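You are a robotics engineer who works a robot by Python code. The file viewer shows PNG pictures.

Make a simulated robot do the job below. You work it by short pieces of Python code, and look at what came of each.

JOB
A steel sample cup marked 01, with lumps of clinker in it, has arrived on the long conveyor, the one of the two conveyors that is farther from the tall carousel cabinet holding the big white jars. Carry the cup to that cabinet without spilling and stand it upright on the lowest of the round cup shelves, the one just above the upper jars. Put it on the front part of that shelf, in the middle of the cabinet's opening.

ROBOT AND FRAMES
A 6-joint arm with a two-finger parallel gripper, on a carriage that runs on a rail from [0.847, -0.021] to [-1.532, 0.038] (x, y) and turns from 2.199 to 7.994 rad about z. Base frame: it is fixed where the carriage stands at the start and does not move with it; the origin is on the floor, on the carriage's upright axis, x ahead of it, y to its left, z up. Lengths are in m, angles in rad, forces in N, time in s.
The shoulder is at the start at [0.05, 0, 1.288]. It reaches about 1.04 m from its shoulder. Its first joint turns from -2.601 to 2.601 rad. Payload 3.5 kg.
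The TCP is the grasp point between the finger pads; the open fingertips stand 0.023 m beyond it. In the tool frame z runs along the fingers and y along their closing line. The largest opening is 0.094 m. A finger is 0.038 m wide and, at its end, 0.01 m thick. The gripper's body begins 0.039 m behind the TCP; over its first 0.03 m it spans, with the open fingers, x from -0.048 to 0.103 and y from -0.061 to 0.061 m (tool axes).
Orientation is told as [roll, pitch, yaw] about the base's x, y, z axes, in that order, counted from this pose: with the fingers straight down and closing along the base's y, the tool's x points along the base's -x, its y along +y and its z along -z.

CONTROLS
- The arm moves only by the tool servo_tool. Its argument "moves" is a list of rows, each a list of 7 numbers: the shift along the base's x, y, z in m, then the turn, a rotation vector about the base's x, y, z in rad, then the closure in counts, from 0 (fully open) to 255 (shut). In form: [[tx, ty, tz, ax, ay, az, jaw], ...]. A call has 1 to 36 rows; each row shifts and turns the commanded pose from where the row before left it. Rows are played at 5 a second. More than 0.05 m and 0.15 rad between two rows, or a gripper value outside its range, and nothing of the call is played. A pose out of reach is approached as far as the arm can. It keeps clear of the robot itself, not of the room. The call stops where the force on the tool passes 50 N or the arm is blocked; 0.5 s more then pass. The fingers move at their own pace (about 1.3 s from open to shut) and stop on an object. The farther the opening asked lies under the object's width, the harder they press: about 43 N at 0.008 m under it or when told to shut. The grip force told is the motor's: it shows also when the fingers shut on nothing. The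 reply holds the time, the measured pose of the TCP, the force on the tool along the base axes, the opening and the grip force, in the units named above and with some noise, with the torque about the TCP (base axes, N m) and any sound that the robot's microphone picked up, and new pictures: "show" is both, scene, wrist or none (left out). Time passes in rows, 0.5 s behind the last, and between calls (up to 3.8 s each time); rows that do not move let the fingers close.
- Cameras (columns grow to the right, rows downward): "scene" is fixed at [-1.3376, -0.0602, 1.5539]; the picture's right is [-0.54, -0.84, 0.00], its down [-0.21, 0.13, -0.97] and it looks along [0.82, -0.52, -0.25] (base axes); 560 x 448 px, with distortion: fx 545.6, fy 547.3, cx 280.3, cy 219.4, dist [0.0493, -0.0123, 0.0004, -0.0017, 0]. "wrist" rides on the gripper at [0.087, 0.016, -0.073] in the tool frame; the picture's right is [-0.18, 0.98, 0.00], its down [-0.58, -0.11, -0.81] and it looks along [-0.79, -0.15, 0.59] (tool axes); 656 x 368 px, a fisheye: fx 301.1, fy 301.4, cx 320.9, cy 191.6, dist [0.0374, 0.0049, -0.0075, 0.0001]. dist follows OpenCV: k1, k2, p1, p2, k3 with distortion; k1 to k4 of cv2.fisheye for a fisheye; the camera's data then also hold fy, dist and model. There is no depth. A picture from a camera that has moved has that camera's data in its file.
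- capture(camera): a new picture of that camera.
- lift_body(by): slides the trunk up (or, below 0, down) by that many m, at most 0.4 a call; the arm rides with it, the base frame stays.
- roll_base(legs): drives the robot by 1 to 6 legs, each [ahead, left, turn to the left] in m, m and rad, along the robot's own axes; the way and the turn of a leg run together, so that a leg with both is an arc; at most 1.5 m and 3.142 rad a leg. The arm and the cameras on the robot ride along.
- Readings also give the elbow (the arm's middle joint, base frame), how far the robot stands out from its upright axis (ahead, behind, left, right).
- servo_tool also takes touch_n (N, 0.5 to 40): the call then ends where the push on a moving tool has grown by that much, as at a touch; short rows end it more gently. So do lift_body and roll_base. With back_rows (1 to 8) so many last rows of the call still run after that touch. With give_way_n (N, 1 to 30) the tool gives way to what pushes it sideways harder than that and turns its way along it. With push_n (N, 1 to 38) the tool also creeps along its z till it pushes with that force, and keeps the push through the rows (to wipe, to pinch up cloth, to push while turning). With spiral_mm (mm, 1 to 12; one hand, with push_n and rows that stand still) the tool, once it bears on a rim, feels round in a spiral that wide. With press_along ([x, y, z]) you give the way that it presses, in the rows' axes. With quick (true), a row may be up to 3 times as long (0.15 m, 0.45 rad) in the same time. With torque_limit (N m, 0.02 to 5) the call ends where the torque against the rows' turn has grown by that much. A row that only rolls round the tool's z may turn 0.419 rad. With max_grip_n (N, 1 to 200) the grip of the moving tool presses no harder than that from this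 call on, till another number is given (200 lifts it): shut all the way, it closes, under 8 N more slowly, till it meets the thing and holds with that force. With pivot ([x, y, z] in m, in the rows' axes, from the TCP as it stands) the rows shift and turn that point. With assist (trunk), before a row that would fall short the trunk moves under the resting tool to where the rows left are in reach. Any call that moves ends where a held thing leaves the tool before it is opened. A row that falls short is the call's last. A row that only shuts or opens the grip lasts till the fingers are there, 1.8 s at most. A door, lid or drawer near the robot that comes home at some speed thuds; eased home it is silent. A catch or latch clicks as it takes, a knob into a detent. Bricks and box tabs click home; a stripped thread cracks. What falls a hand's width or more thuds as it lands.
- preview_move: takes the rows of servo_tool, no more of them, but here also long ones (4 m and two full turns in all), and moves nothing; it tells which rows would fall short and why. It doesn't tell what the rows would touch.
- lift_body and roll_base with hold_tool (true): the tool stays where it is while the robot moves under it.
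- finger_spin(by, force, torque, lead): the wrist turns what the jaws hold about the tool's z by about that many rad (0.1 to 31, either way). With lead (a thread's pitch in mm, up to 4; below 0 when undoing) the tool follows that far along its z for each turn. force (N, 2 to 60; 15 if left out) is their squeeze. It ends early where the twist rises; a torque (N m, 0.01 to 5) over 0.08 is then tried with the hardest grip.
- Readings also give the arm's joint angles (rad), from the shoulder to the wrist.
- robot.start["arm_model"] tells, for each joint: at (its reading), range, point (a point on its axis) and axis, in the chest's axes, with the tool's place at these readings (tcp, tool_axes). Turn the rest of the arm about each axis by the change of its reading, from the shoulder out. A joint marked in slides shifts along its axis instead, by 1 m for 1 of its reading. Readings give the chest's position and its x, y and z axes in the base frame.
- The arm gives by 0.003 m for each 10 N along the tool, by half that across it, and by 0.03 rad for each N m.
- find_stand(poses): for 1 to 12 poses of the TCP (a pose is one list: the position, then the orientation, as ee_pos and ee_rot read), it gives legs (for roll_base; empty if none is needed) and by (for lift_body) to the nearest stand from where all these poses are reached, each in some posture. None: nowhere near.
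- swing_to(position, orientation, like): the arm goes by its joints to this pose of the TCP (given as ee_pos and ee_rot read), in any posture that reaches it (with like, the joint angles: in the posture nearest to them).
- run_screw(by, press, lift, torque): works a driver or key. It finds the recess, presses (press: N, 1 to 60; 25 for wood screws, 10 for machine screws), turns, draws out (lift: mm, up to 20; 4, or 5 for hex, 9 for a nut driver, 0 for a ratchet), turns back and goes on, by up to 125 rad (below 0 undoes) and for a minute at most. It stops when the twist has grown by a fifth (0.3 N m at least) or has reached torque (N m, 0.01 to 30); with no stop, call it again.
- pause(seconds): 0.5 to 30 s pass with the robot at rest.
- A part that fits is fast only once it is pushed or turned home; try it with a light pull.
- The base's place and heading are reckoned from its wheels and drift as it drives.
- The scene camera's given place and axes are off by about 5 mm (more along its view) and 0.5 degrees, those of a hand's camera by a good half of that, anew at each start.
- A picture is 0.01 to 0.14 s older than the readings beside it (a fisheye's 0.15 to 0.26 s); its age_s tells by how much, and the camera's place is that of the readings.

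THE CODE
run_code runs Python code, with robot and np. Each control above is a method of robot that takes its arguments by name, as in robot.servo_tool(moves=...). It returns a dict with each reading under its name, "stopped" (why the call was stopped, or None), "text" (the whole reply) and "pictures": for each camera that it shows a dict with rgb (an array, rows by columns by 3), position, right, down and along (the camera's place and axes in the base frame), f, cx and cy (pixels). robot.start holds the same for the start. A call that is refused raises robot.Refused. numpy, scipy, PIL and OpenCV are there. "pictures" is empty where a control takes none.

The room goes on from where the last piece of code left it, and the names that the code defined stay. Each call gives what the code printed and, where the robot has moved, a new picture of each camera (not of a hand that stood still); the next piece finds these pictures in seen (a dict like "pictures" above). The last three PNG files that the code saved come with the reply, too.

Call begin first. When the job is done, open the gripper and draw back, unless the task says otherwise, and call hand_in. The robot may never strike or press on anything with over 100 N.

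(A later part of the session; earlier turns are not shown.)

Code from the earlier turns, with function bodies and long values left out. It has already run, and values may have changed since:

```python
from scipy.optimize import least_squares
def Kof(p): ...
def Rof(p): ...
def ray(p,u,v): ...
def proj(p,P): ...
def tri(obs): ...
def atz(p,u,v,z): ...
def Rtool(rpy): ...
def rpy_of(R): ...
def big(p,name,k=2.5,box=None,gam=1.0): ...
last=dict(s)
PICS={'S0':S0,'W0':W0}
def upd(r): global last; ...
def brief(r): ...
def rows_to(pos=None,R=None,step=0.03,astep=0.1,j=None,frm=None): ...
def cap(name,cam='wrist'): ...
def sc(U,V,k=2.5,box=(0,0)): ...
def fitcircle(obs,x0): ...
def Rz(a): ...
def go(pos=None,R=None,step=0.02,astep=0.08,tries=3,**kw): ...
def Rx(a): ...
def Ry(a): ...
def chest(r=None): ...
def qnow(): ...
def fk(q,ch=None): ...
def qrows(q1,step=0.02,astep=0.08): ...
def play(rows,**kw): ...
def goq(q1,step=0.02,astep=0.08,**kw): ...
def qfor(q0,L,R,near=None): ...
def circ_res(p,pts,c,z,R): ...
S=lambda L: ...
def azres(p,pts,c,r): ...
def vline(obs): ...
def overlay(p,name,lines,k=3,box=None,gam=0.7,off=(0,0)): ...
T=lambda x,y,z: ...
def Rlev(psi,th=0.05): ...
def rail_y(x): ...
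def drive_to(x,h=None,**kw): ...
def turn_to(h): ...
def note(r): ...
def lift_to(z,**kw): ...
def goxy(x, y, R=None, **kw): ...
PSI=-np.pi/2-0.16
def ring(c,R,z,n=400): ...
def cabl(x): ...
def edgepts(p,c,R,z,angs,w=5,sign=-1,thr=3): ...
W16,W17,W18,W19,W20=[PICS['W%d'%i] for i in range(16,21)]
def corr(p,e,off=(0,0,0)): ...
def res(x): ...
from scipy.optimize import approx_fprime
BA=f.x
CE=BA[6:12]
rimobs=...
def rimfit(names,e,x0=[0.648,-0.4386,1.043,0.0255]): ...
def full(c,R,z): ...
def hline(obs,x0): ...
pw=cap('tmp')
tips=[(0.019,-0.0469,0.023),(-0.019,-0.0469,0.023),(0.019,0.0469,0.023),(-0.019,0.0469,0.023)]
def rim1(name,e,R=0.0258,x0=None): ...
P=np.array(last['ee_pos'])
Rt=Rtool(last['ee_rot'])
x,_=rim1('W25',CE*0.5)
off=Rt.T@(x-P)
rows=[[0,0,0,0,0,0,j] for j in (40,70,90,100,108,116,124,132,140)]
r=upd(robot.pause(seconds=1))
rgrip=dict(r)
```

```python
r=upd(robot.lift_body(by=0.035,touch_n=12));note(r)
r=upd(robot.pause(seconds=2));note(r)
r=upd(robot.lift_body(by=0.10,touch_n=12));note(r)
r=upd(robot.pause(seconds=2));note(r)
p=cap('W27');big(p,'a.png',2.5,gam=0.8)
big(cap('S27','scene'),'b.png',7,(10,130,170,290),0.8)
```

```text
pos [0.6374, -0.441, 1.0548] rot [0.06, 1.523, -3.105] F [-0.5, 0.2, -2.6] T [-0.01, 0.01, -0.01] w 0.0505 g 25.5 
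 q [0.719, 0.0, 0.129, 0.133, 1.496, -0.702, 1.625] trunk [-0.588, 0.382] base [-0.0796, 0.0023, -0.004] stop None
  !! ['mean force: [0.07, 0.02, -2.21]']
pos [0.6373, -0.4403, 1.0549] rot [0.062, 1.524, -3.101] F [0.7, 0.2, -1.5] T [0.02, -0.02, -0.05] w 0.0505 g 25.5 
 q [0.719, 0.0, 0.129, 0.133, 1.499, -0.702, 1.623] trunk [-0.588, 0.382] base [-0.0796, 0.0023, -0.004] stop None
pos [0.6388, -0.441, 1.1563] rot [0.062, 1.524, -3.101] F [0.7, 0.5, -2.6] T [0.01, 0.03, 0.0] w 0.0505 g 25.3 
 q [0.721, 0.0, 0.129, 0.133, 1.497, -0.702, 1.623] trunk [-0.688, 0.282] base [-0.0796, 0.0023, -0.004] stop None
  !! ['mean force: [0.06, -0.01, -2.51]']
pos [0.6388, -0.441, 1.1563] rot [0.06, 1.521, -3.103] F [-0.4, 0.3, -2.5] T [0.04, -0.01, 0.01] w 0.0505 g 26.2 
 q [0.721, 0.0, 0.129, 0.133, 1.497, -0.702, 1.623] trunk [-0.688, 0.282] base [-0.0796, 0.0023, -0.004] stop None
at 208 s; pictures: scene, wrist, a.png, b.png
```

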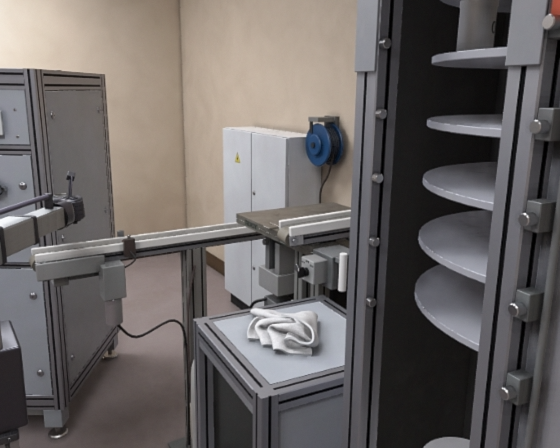

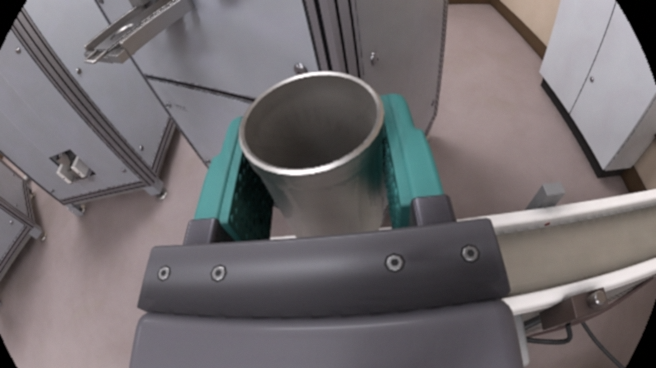

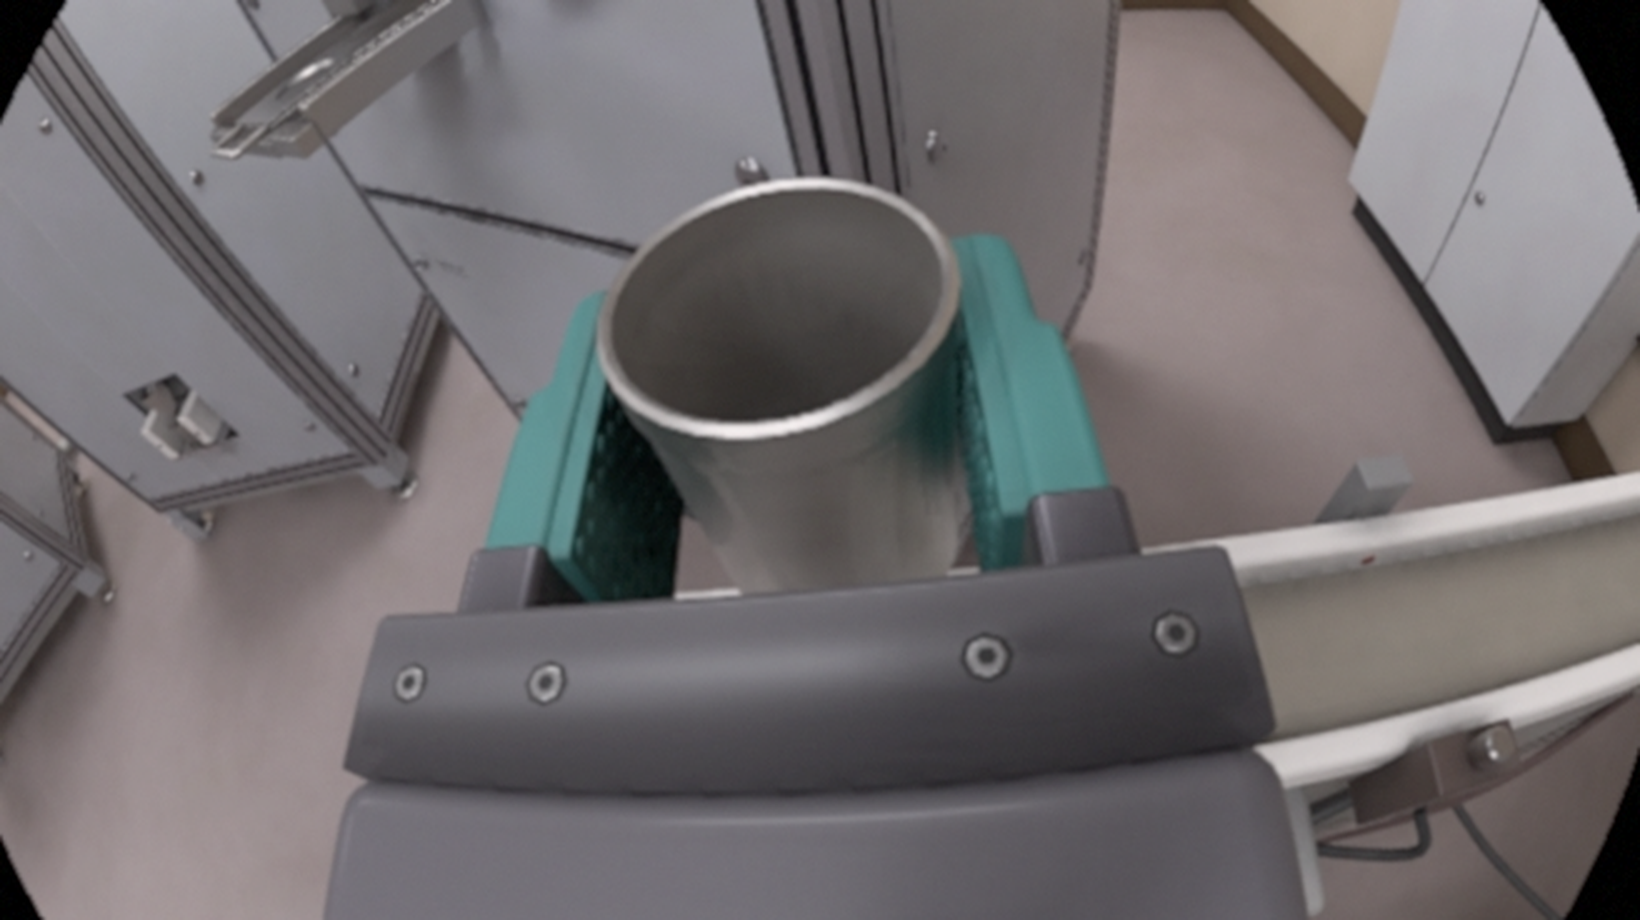

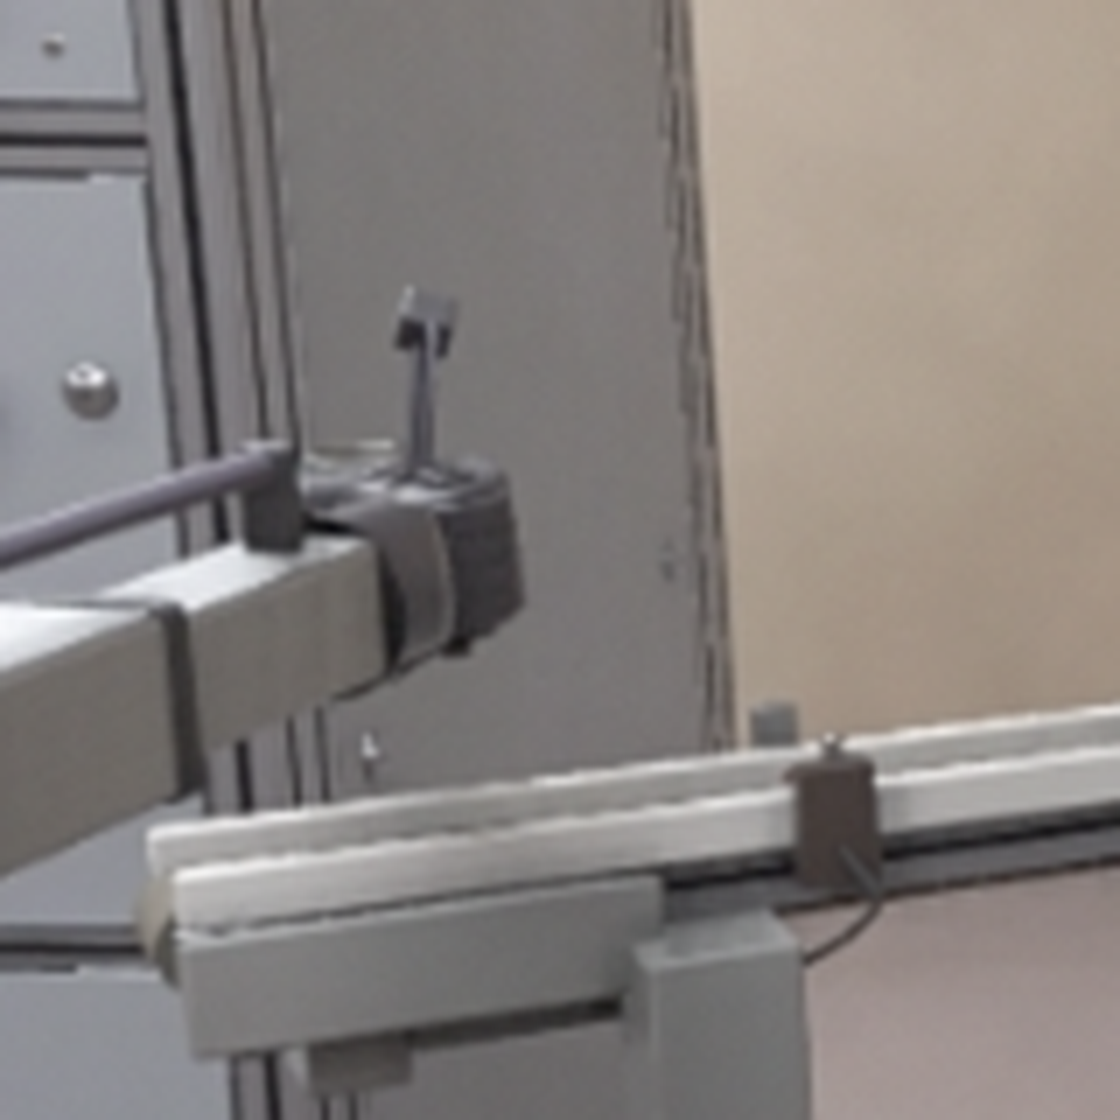

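```python
lift_to(1.285,touch_n=15)
q=qfor(0.95,0.50,Rlev(-0.15));print(q)
goq(q,step=0.012,astep=0.03)
q=qfor(1.55,0.47,Rlev(-0.004-1.55+0.82));print(q)
goq(q,step=0.015,astep=0.03)
r=upd(robot.roll_base(legs=[[0,0,-0.99]],touch_n=20));note(r)
big(cap('S28','scene'),'b.png',6,(120,160,320,340),0.8)
```

```text
pos [0.6377, -0.4409, 1.2838] rot [0.064, 1.522, -3.103] F [0.1, 0.1, -2.1] T [-0.04, 0.02, -0.05] w 0.0505 g 25.2 
 q [0.719, 0.0, 0.129, 0.133, 1.497, -0.7, 1.623] trunk [-0.817, 0.153] base [-0.0796, 0.0023, -0.004] stop None
[ 0.95    0.5     1.5015 -0.8047  1.6188]
pos [0.4292, -0.4311, 1.2831] rot [-0.068, 1.525, 2.929] F [0.1, -0.1, -2.7] T [0.0, 0.02, 0.01] w 0.0505 g 25.1 
 q [0.951, 0.0, 0.049, 0.052, 1.504, -0.812, 1.62] trunk [-0.817, 0.153] base [-0.0796, 0.0023, -0.004] stop None
[ 1.55    0.47    1.5026 -0.8207  1.6173]
pos [0.1023, -0.586, 1.2837] rot [0.037, 1.518, 2.446] F [-0.2, 0.3, -2.2] T [-0.02, 0.04, 0.0] w 0.0505 g 25.5 
 q [1.553, 0.0, 0.035, 0.037, 1.497, -0.827, 1.618] trunk [-0.817, 0.153] base [-0.0796, 0.0023, -0.004] stop None
pos [-0.462, -0.4804, 1.2817] rot [0.038, 1.516, 1.477] F [0.6, -0.8, -2.3] T [-0.01, -0.01, 0.01] w 0.0505 g 25.5 
 q [1.553, 0.0, 0.035, 0.037, 1.497, -0.827, 1.618] trunk [-0.817, 0.153] base [-0.0822, 0.0002, -0.975] stop None
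at 235 s; pictures: scene, wrist, b.png
```

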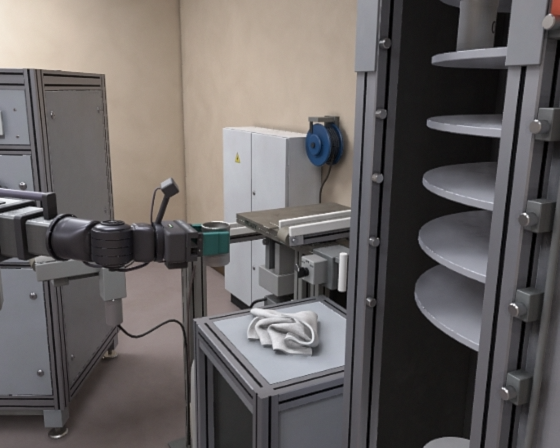

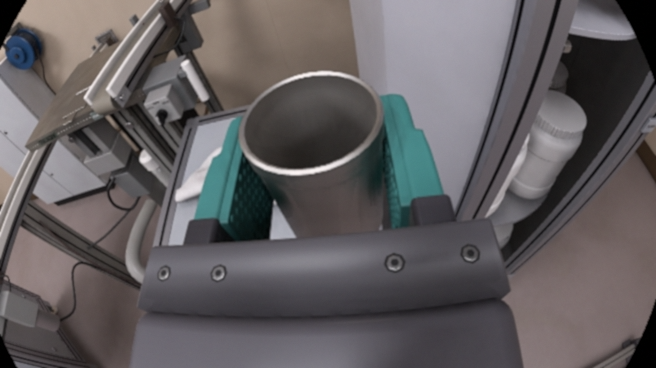

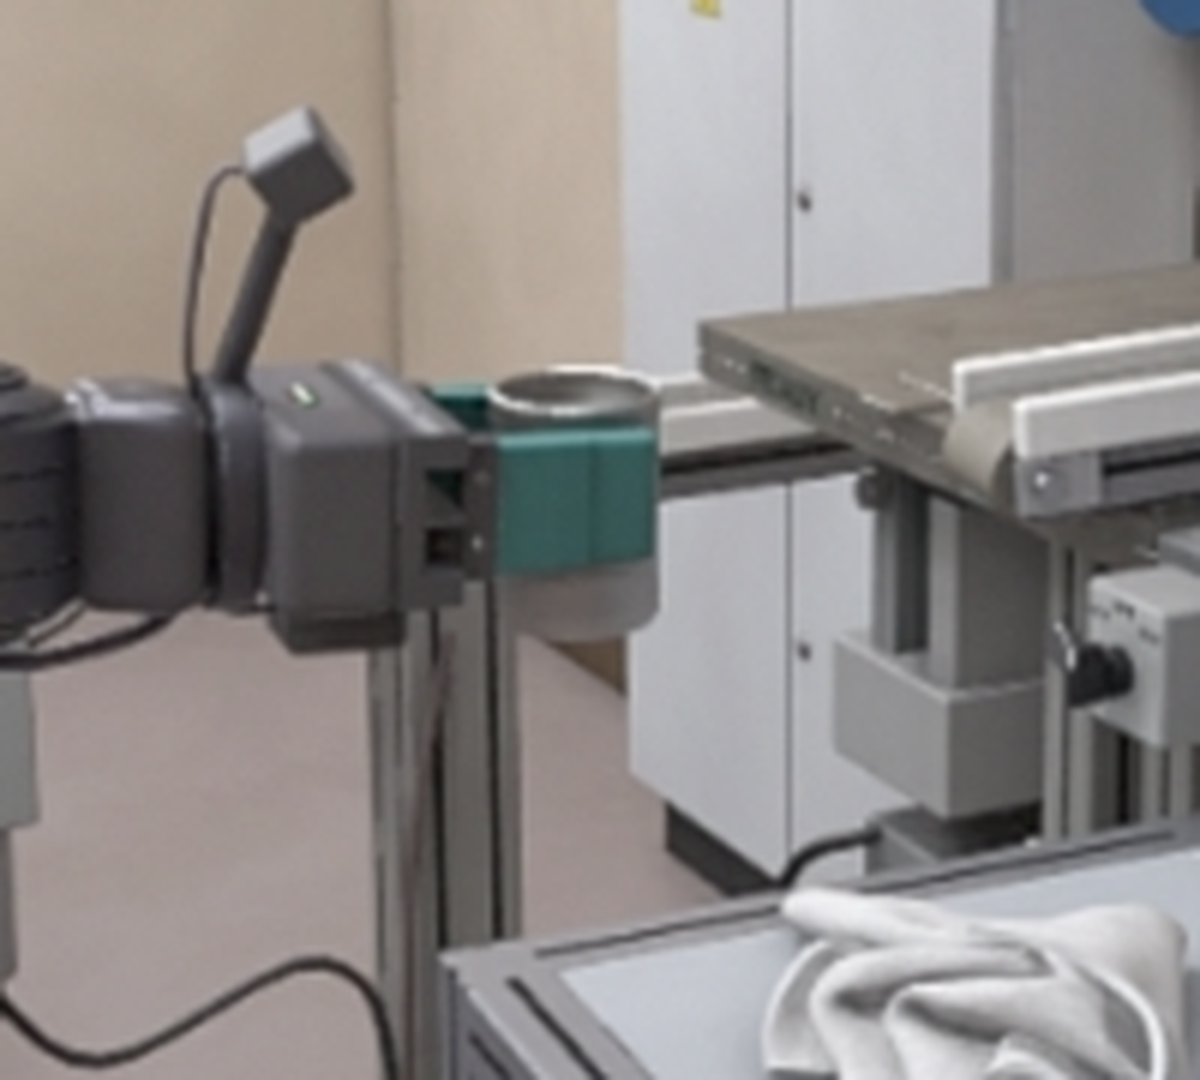

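```python
drive_to(-0.43,touch_n=20)
goxy(-0.822,-0.50,Rlev(PSI),step=0.008,astep=0.03)
lift_to(1.266,touch_n=8)
cap('W29');big(cap('S29','scene'),'b.png',6,(260,200,500,400),0.8)
goxy(-0.836,-0.585,Rlev(PSI),step=0.008,astep=0.03,touch_n=5)
cap('W30');cap('S30','scene');r30=dict(last)
overlay(corr(PICS['W30'],CE),'a.png',cabl(BA),2.5)
```

```text
pos [-0.8054, -0.4735, 1.2816] rot [0.039, 1.517, 1.478] F [0.5, -0.6, -2.5] T [0.0, 0.02, 0.03] w 0.0505 g 25.7 
 q [1.553, 0.0, 0.035, 0.037, 1.497, -0.827, 1.618] trunk [-0.817, 0.153] base [-0.4276, 0.0137, -0.977] stop None
pos [-0.8226, -0.4997, 1.2832] rot [0.046, 1.521, 1.459] F [-0.4, 0.7, -2.6] T [0.04, -0.04, 0.0] w 0.0505 g 25.5 
 q [1.524, 0.0, 0.047, 0.051, 1.501, -0.773, 1.618] trunk [-0.817, 0.153] base [-0.4277, 0.0138, -0.977] stop None
pos [-0.8223, -0.499, 1.2672] rot [0.039, 1.519, 1.453] F [0.2, 0.2, -2.6] T [0.04, 0.0, 0.0] w 0.0505 g 25.7 
 q [1.525, 0.0, 0.047, 0.051, 1.496, -0.773, 1.623] trunk [-0.8, 0.17] base [-0.4277, 0.0138, -0.977] stop None
pos [-0.8359, -0.5851, 1.2664] rot [-0.064, 1.527, 1.339] F [0.8, 0.1, -2.3] T [0.02, 0.0, 0.01] w 0.0505 g 25.5 
 q [1.414, 0.0, 0.08, 0.082, 1.499, -0.654, 1.63] trunk [-0.8, 0.17] base [-0.4277, 0.0138, -0.977] stop None
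at 252 s; pictures: scene, wrist, b.png, a.png
```

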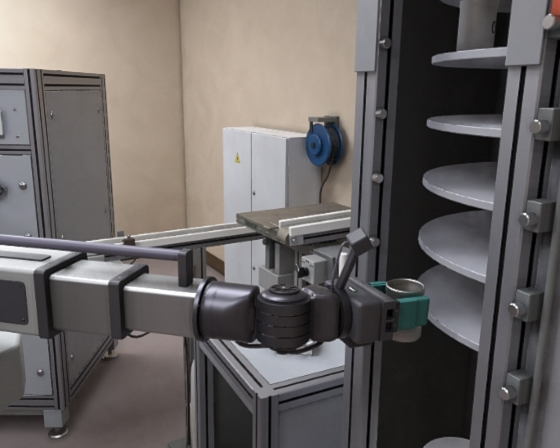

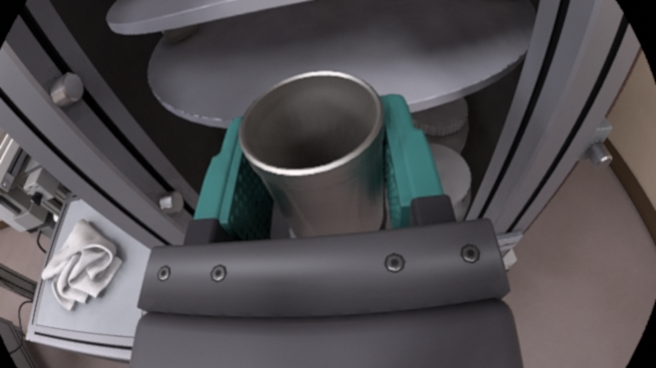

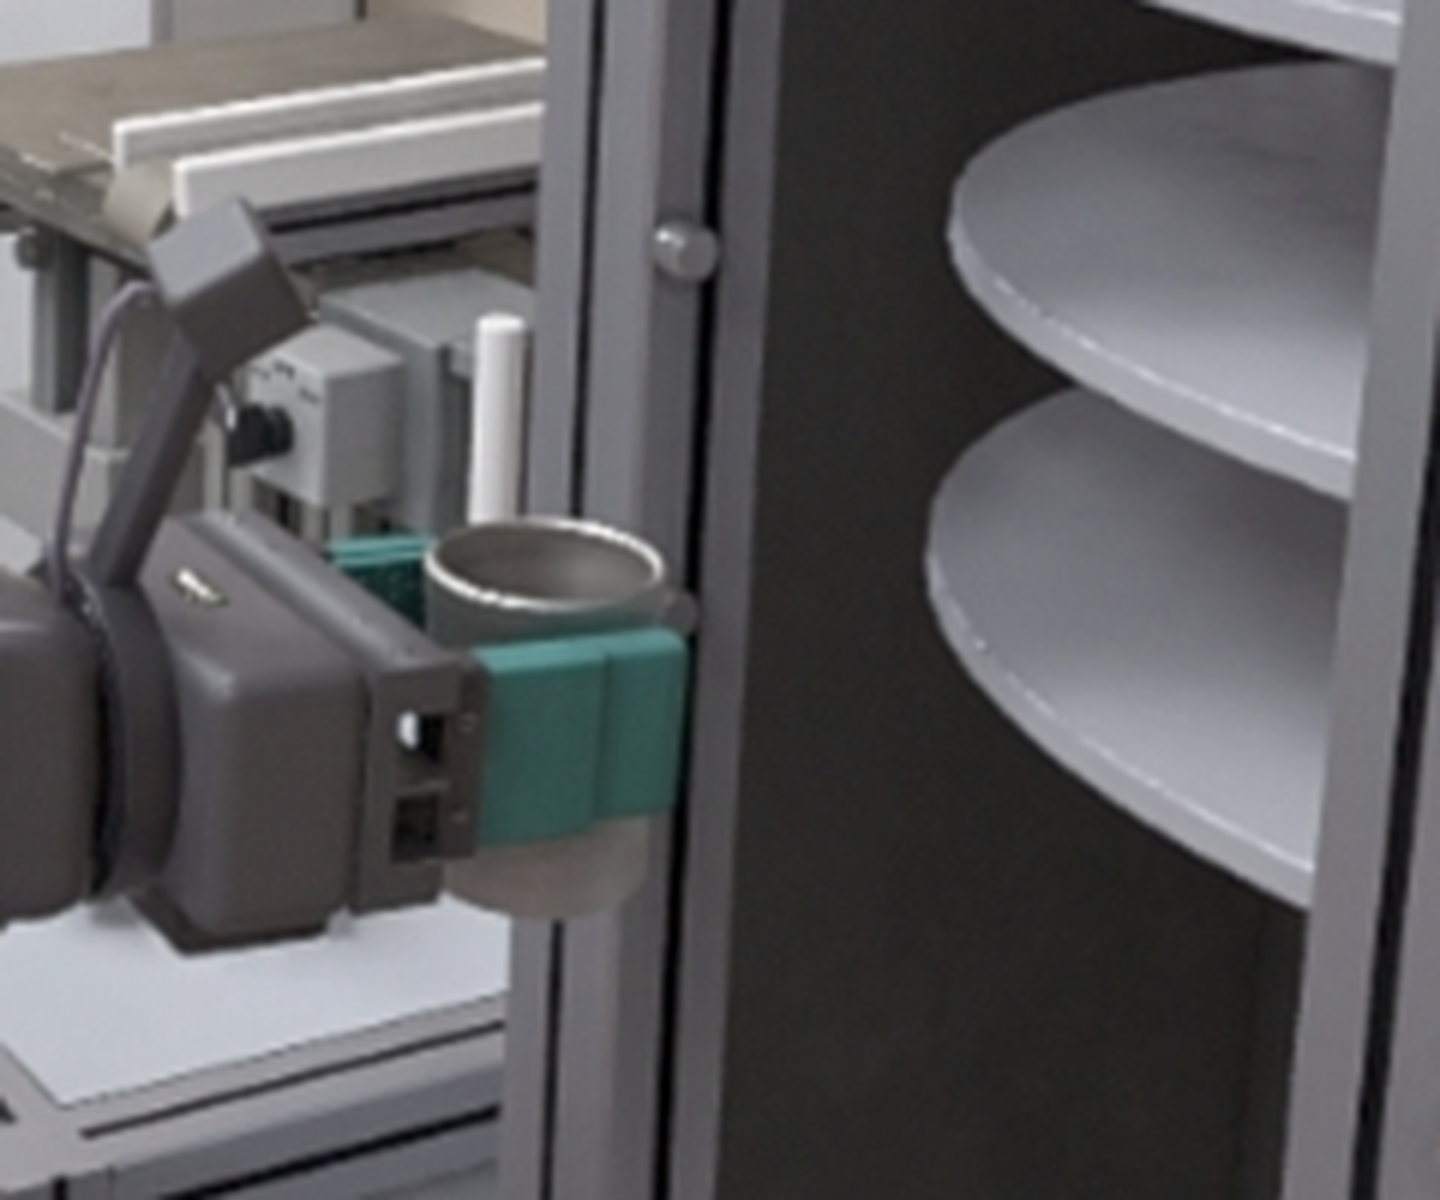

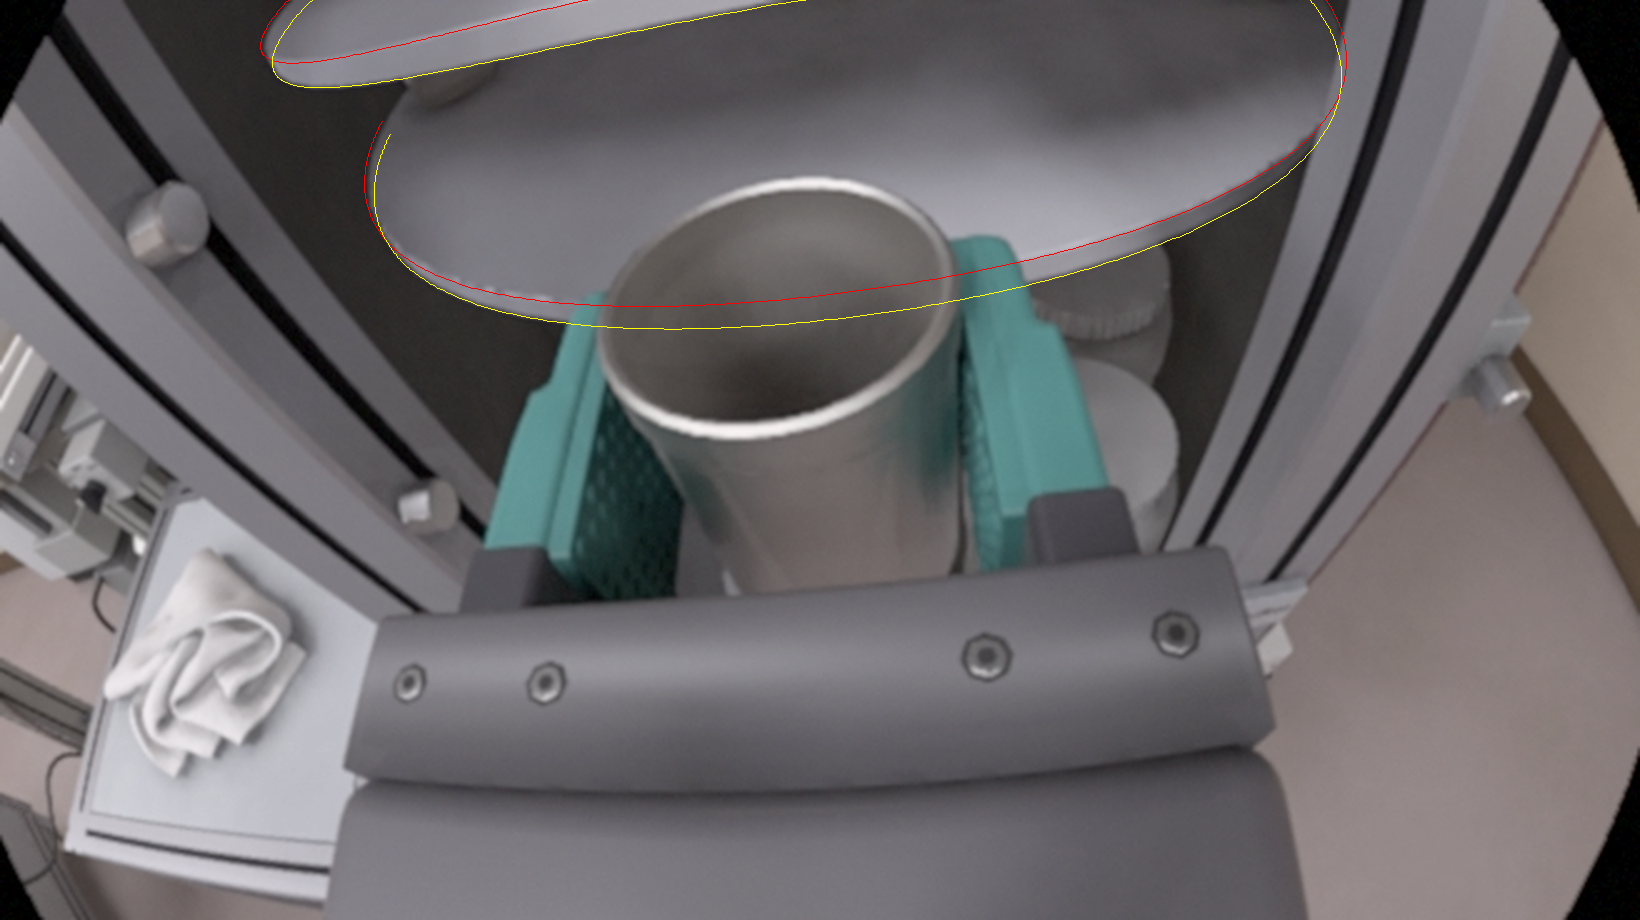

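```python
Ssc=lambda L:[sc(*a,6,(260,200)) for a in L]
S29=PICS['S29'];W29=PICS['W29']
# TCP pose of that picture
P29=np.array([-0.8223,-0.499,1.2672]);R29=Rtool([0.039,1.519,1.453])
rim_t=np.array([0.0255,0.0,0.0055])
rimc=P29+R29@rim_t
rimpts=Ssc([(424,565),(666,568),(545,519),(545,614),(460,600),(630,603)])
sh1b=Ssc([(1000,690),(1100,780),(1200,850),(1300,905)]);sh1t=Ssc([(928,540),(1000,425),(1100,752),(1200,822),(1290,870)])
sh2b=Ssc([(1000,335),(1100,402),(1200,447),(1340,497)]);sh2t=Ssc([(950,220),(1050,118),(1250,66),(1060,333),(1200,404),(1330,453)])
def res(x):
    p=corr(S29,x[:6]);c=BA[:2]+x[6:8];z1=BA[3]+x[8];z2=BA[5]+x[8]
    o=circ_res(p,rimpts,rimc,rimc[2],0.0258)+circ_res(p,sh1b,c,z1-BA[4],BA[2])+circ_res(p,sh1t,c,z1,BA[2])+circ_res(p,sh2b,c,z2-BA[4],BA[2])+circ_res(p,sh2t,c,z2,BA[2])
    o+=circ_res(p,Ssc([(555,920),(480,906),(620,903)]),rimc,rimc[2]-x[9],0.025)
    return np.r_[o,x[:3]/0.009*0.5,x[3:6]/0.005*0.5,x[6:8]/0.003*0.5,x[8]/0.01*0.5]
f=least_squares(res,np.r_[np.zeros(9),0.072],jac=lambda x:approx_fprime(x,res,1e-5),x_scale=0.01)
print(f.x,np.round(f.fun,1),0.5*np.sqrt(np.diag(np.linalg.inv(f.jac.T@f.jac))));SE=f.x
print('rim z',rimc[2],'foot z',rimc[2]-f.x[9],'shelf',BA[3]+f.x[8],'under next',BA[5]+f.x[8]-BA[4])
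# opening's middle from the posts, in today's odometry
W30=PICS['W30']
c=lambda p:corr(p,CE)
a,_=vline([(c(W16),[(182,10),(440,365)]),(c(W17),[(5,222),(350,550)]),(c(W18),[(5,484),(335,692)])])
b,_=vline([(c(W16),[(1305,10),(1228,330)]),(c(W17),[(1548,40),(1315,495)]),(c(W18),[(1632,273),(1300,668)])])
a2,_=vline([(c(W16),[(338,10),(500,285)]),(c(W17),[(62,30),(392,438)]),(c(W18),[(5,258),(335,565)])])
b2,_=vline([(c(W16),[(1200,10),(1168,250)]),(c(W17),[(1390,10),(1258,390)]),(c(W18),[(1545,60),(1320,495)])])
print(a,b,(a+b)/2,(a2+b2)/2,np.arctan2(*(a-b)[::-1]),np.arctan2(*(a2-b2)[::-1]))
for X,L in [(a,[(5,238),(410,606)]),(b,[(1562,60),(1275,572)]),(a2,[(62,42),(475,520)]),(b2,[(1412,10),(1205,535)])]:
    o=[]
    for u,v in S(L):
        d=ray(c(W30),u,v);n=np.array([-d[1],d[0]]);n/=np.linalg.norm(n);o.append(n@(X-c(W30)['position'][:2]))
    print(np.array(o))
```

```text
[ 0.0114  0.0093  0.0065  0.0025 -0.0023 -0.0016  0.0008 -0.0024 -0.0046
  0.0704] [ 0.3  0.5  1.   0.4  0.7  0.1 -1.8 -1.5 -0.7 -0.3  0.9  0.1  0.1  1.3
  1.6  0.7  0.5 -0.  -0.8  0.4 -0.9 -0.  -0.1 -0.  -0.1  0.4 -0.2 -0.3
  0.6  0.5  0.4  0.2 -0.2 -0.2  0.1 -0.4 -0.2] [0.0023 0.0048 0.0046 0.0034 0.0017 0.0037 0.0023 0.002  0.0014 0.0007]
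rim z 1.2923812652830708 foot z 1.2220141417255561 shelf 1.2067681238351216 under next 1.2965474509041504
[-0.7011 -0.6224] [-0.9858 -0.5897] [-0.8435 -0.606 ] [-0.8494 -0.6243] -0.11438001739835316 -0.0983427893999858
[ 0.0004 -0.0005]
[-0.001  -0.0007]
[-0.0005  0.0011]
[-0.0009 -0.0001]
at 252 s; pictures: none, as the robot has not moved
```

```python
lift_to(1.2625,touch_n=6)
TGT=np.array([-0.860,-0.720]);dirv=np.array([np.cos(PSI),np.sin(PSI)])
p=TGT-0.085*dirv
goxy(p[0],p[1],Rlev(PSI),step=0.005,astep=0.03,touch_n=3)
r=upd(robot.pause(seconds=1));note(r)
if abs(last['ee_pos'][2]-1.2625)>0.0015: lift_to(1.2625,touch_n=5)
p=TGT-0.05*dirv
goxy(p[0],p[1],Rlev(PSI),step=0.003,astep=0.03,touch_n=3)
r=upd(robot.pause(seconds=1));note(r)
big(cap('S31','scene'),'b.png',7,(340,210,510,380),0.8)
overlay(corr(cap('W31'),CE),'a.png',cabl(BA),2.5)
```

```text
pos [-0.8362, -0.584, 1.2636] rot [-0.066, 1.522, 1.338] F [0.4, 0.1, -2.2] T [0.03, 0.01, -0.02] w 0.0505 g 25.0 
 q [1.415, 0.0, 0.08, 0.082, 1.491, -0.654, 1.637] trunk [-0.796, 0.174] base [-0.4277, 0.0138, -0.977] stop None
pos [-0.844, -0.6361, 1.2625] rot [-0.053, 1.516, 1.361] F [-0.3, 0.8, -2.2] T [0.01, 0.01, 0.0] w 0.0505 g 25.3 
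 q [1.363, 0.0, 0.101, 0.103, 1.478, -0.613, 1.649] trunk [-0.796, 0.174] base [-0.4277, 0.0138, -0.977] stop None
  !! ['mean force: [-0.09, 0.09, -2.5]']
pos [-0.8441, -0.6361, 1.2625] rot [-0.054, 1.517, 1.359] F [-0.1, -0.4, -2.1] T [-0.01, 0.01, -0.02] w 0.0505 g 25.7 
 q [1.363, 0.0, 0.101, 0.103, 1.478, -0.613, 1.649] trunk [-0.796, 0.174] base [-0.4277, 0.0138, -0.977] stop None
pos [-0.8532, -0.6704, 1.2632] rot [0.163, 1.517, 1.575] F [-0.8, 1.5, -3.6] T [0.02, 0.01, -0.03] w 0.0505 g 25.7 
 q [1.337, 0.0, 0.117, 0.119, 1.477, -0.585, 1.641] trunk [-0.796, 0.174] base [-0.4277, 0.0138, -0.977] stop None
  !! ['mean force: [-0.09, 0.08, -2.56]']
pos [-0.8532, -0.6704, 1.2632] rot [0.163, 1.517, 1.575] F [-0.7, 0.2, -2.5] T [0.02, 0.02, 0.02] w 0.0505 g 25.8 
 q [1.337, 0.0, 0.117, 0.119, 1.477, -0.585, 1.641] trunk [-0.796, 0.174] base [-0.4277, 0.0138, -0.977] stop None
at 262 s; pictures: scene, wrist, b.png, a.png
```

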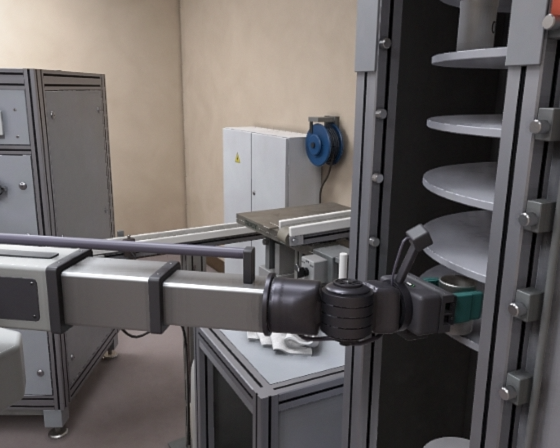

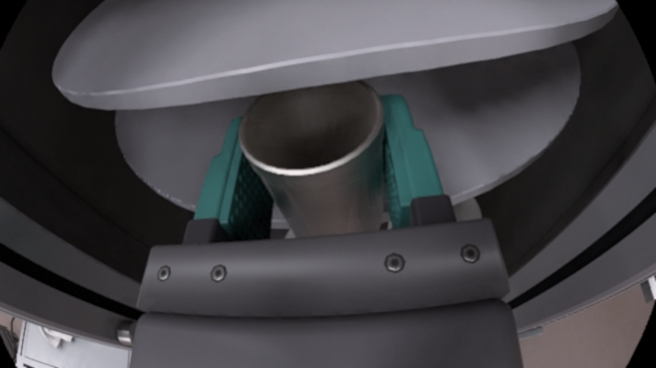

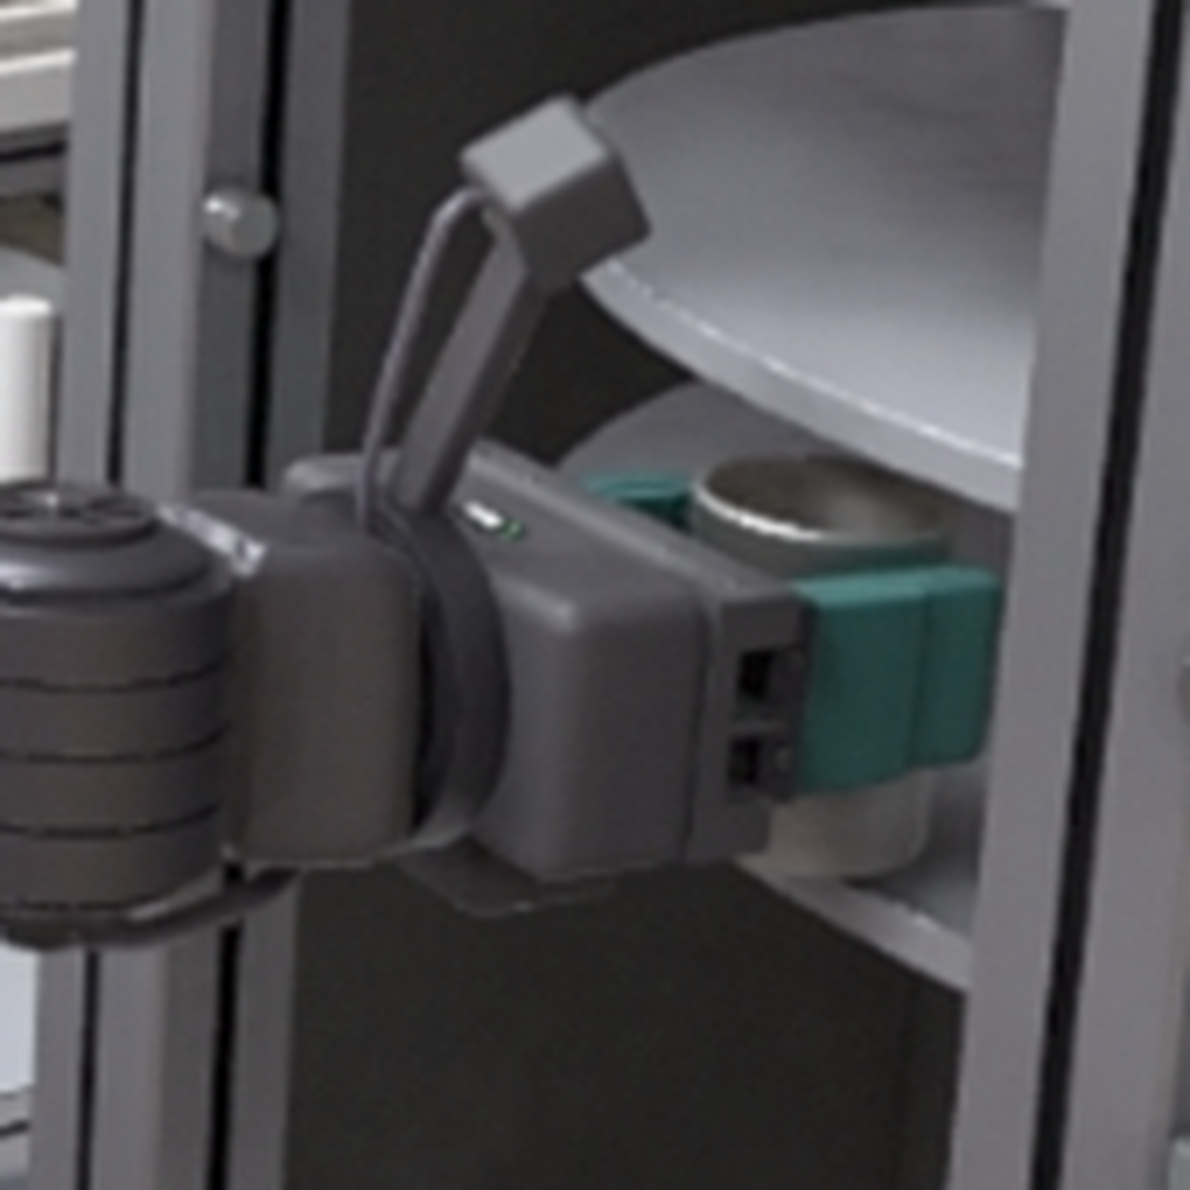

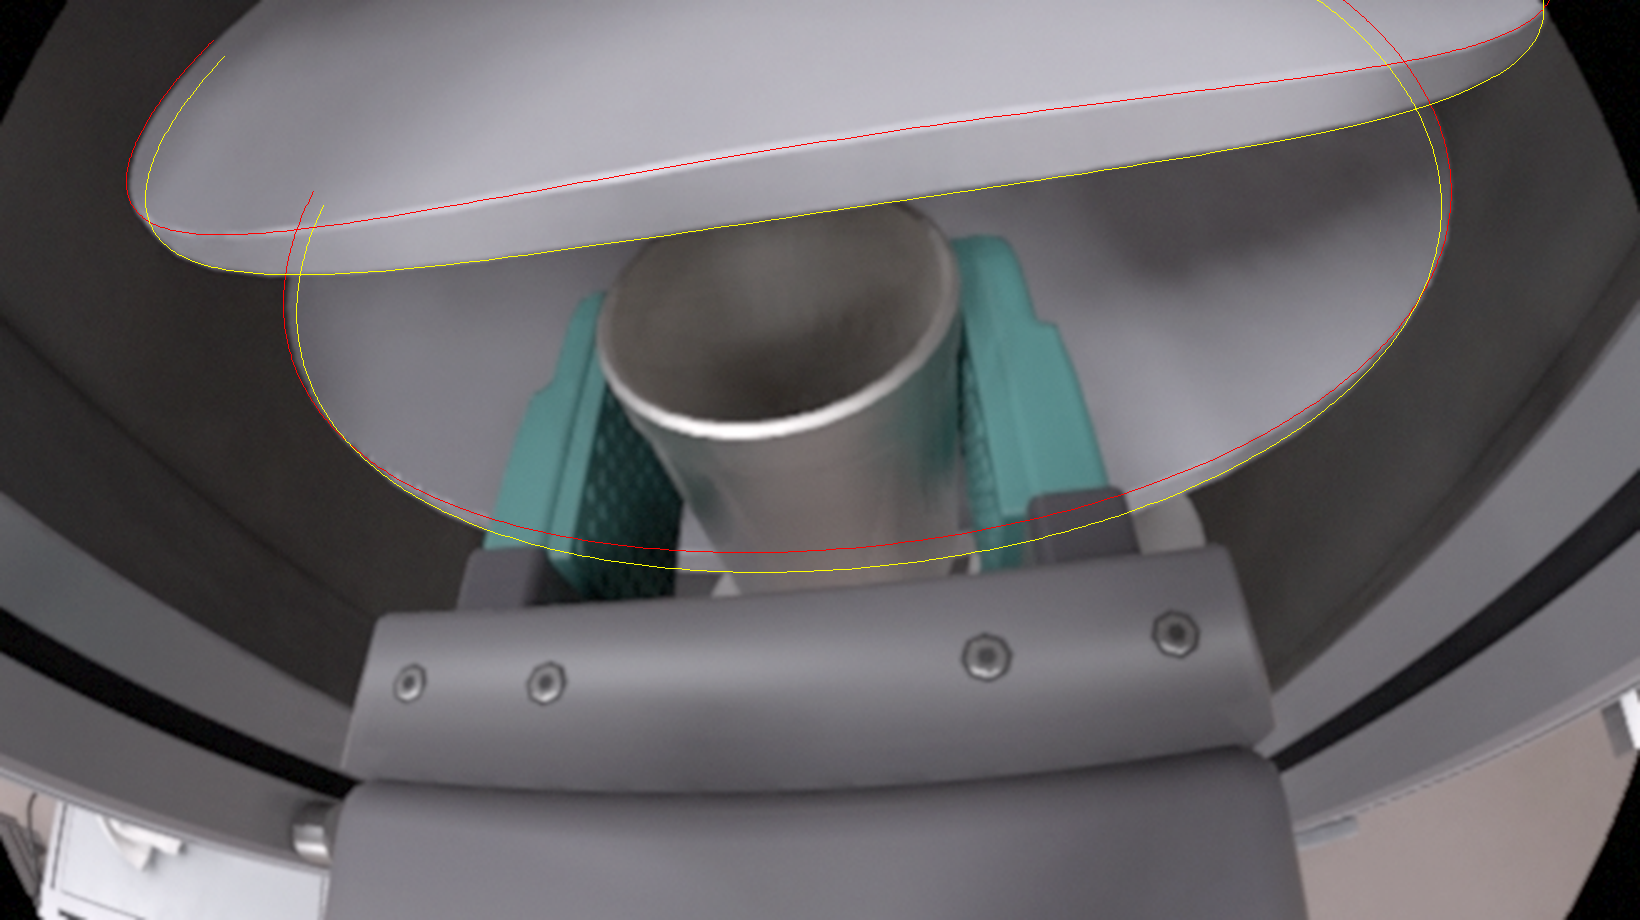

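```python
p=TGT-0.015*dirv
r=goxy(p[0],p[1],Rlev(PSI,0.048),step=0.003,astep=0.03,touch_n=3)
if not r['stopped']:
    r=goxy(TGT[0],TGT[1],Rlev(PSI,0.048),step=0.002,astep=0.03,touch_n=3)
r=upd(robot.pause(seconds=1.5));note(r)
Rg=Rtool(rgrip['ee_rot']);up_t=Rg.T@np.array([0,0,1.])
print('cup axis',Rtool(last['ee_rot'])@up_t)
big(cap('S32','scene'),'b.png',7,(340,210,510,380),0.8)
overlay(corr(cap('W32'),CE),'a.png',cabl(BA),2.5)
```

```text
!! ["out of reach, approached as far as the arm can: row 4 (row 4: the arm can't take that pose from this posture; short by 0.004 m and 0.0 rad)"]
pos [-0.8572, -0.7064, 1.2632] rot [0.074, 1.528, 1.479] F [0.1, 0.0, -2.3] T [0.03, -0.03, -0.02] w 0.0505 g 25.2 
 q [1.302, 0.0, 0.131, 0.133, 1.487, -0.543, 1.639] trunk [-0.796, 0.174] base [-0.4276, 0.0138, -0.977] stop None
pos [-0.8612, -0.719, 1.262] rot [0.006, 1.517, 1.42] F [-0.1, 0.3, -2.1] T [0.0, 0.01, -0.01] w 0.0505 g 25.2 
 q [1.295, 0.0, 0.138, 0.14, 1.466, -0.545, 1.66] trunk [-0.796, 0.174] base [-0.4277, 0.0138, -0.977] stop None
  !! ['mean force: [0.02, -0.08, -2.4]']
pos [-0.8612, -0.7189, 1.2621] rot [0.007, 1.517, 1.42] F [0.1, -1.2, -2.6] T [0.01, 0.01, -0.02] w 0.0505 g 25.7 
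 q [1.295, 0.0, 0.138, 0.14, 1.466, -0.545, 1.66] trunk [-0.796, 0.174] base [-0.4277, 0.0138, -0.977] stop None
cup axis [-0.0046 -0.0045  1.    ]
at 270 s; pictures: scene, wrist, b.png, a.png
```

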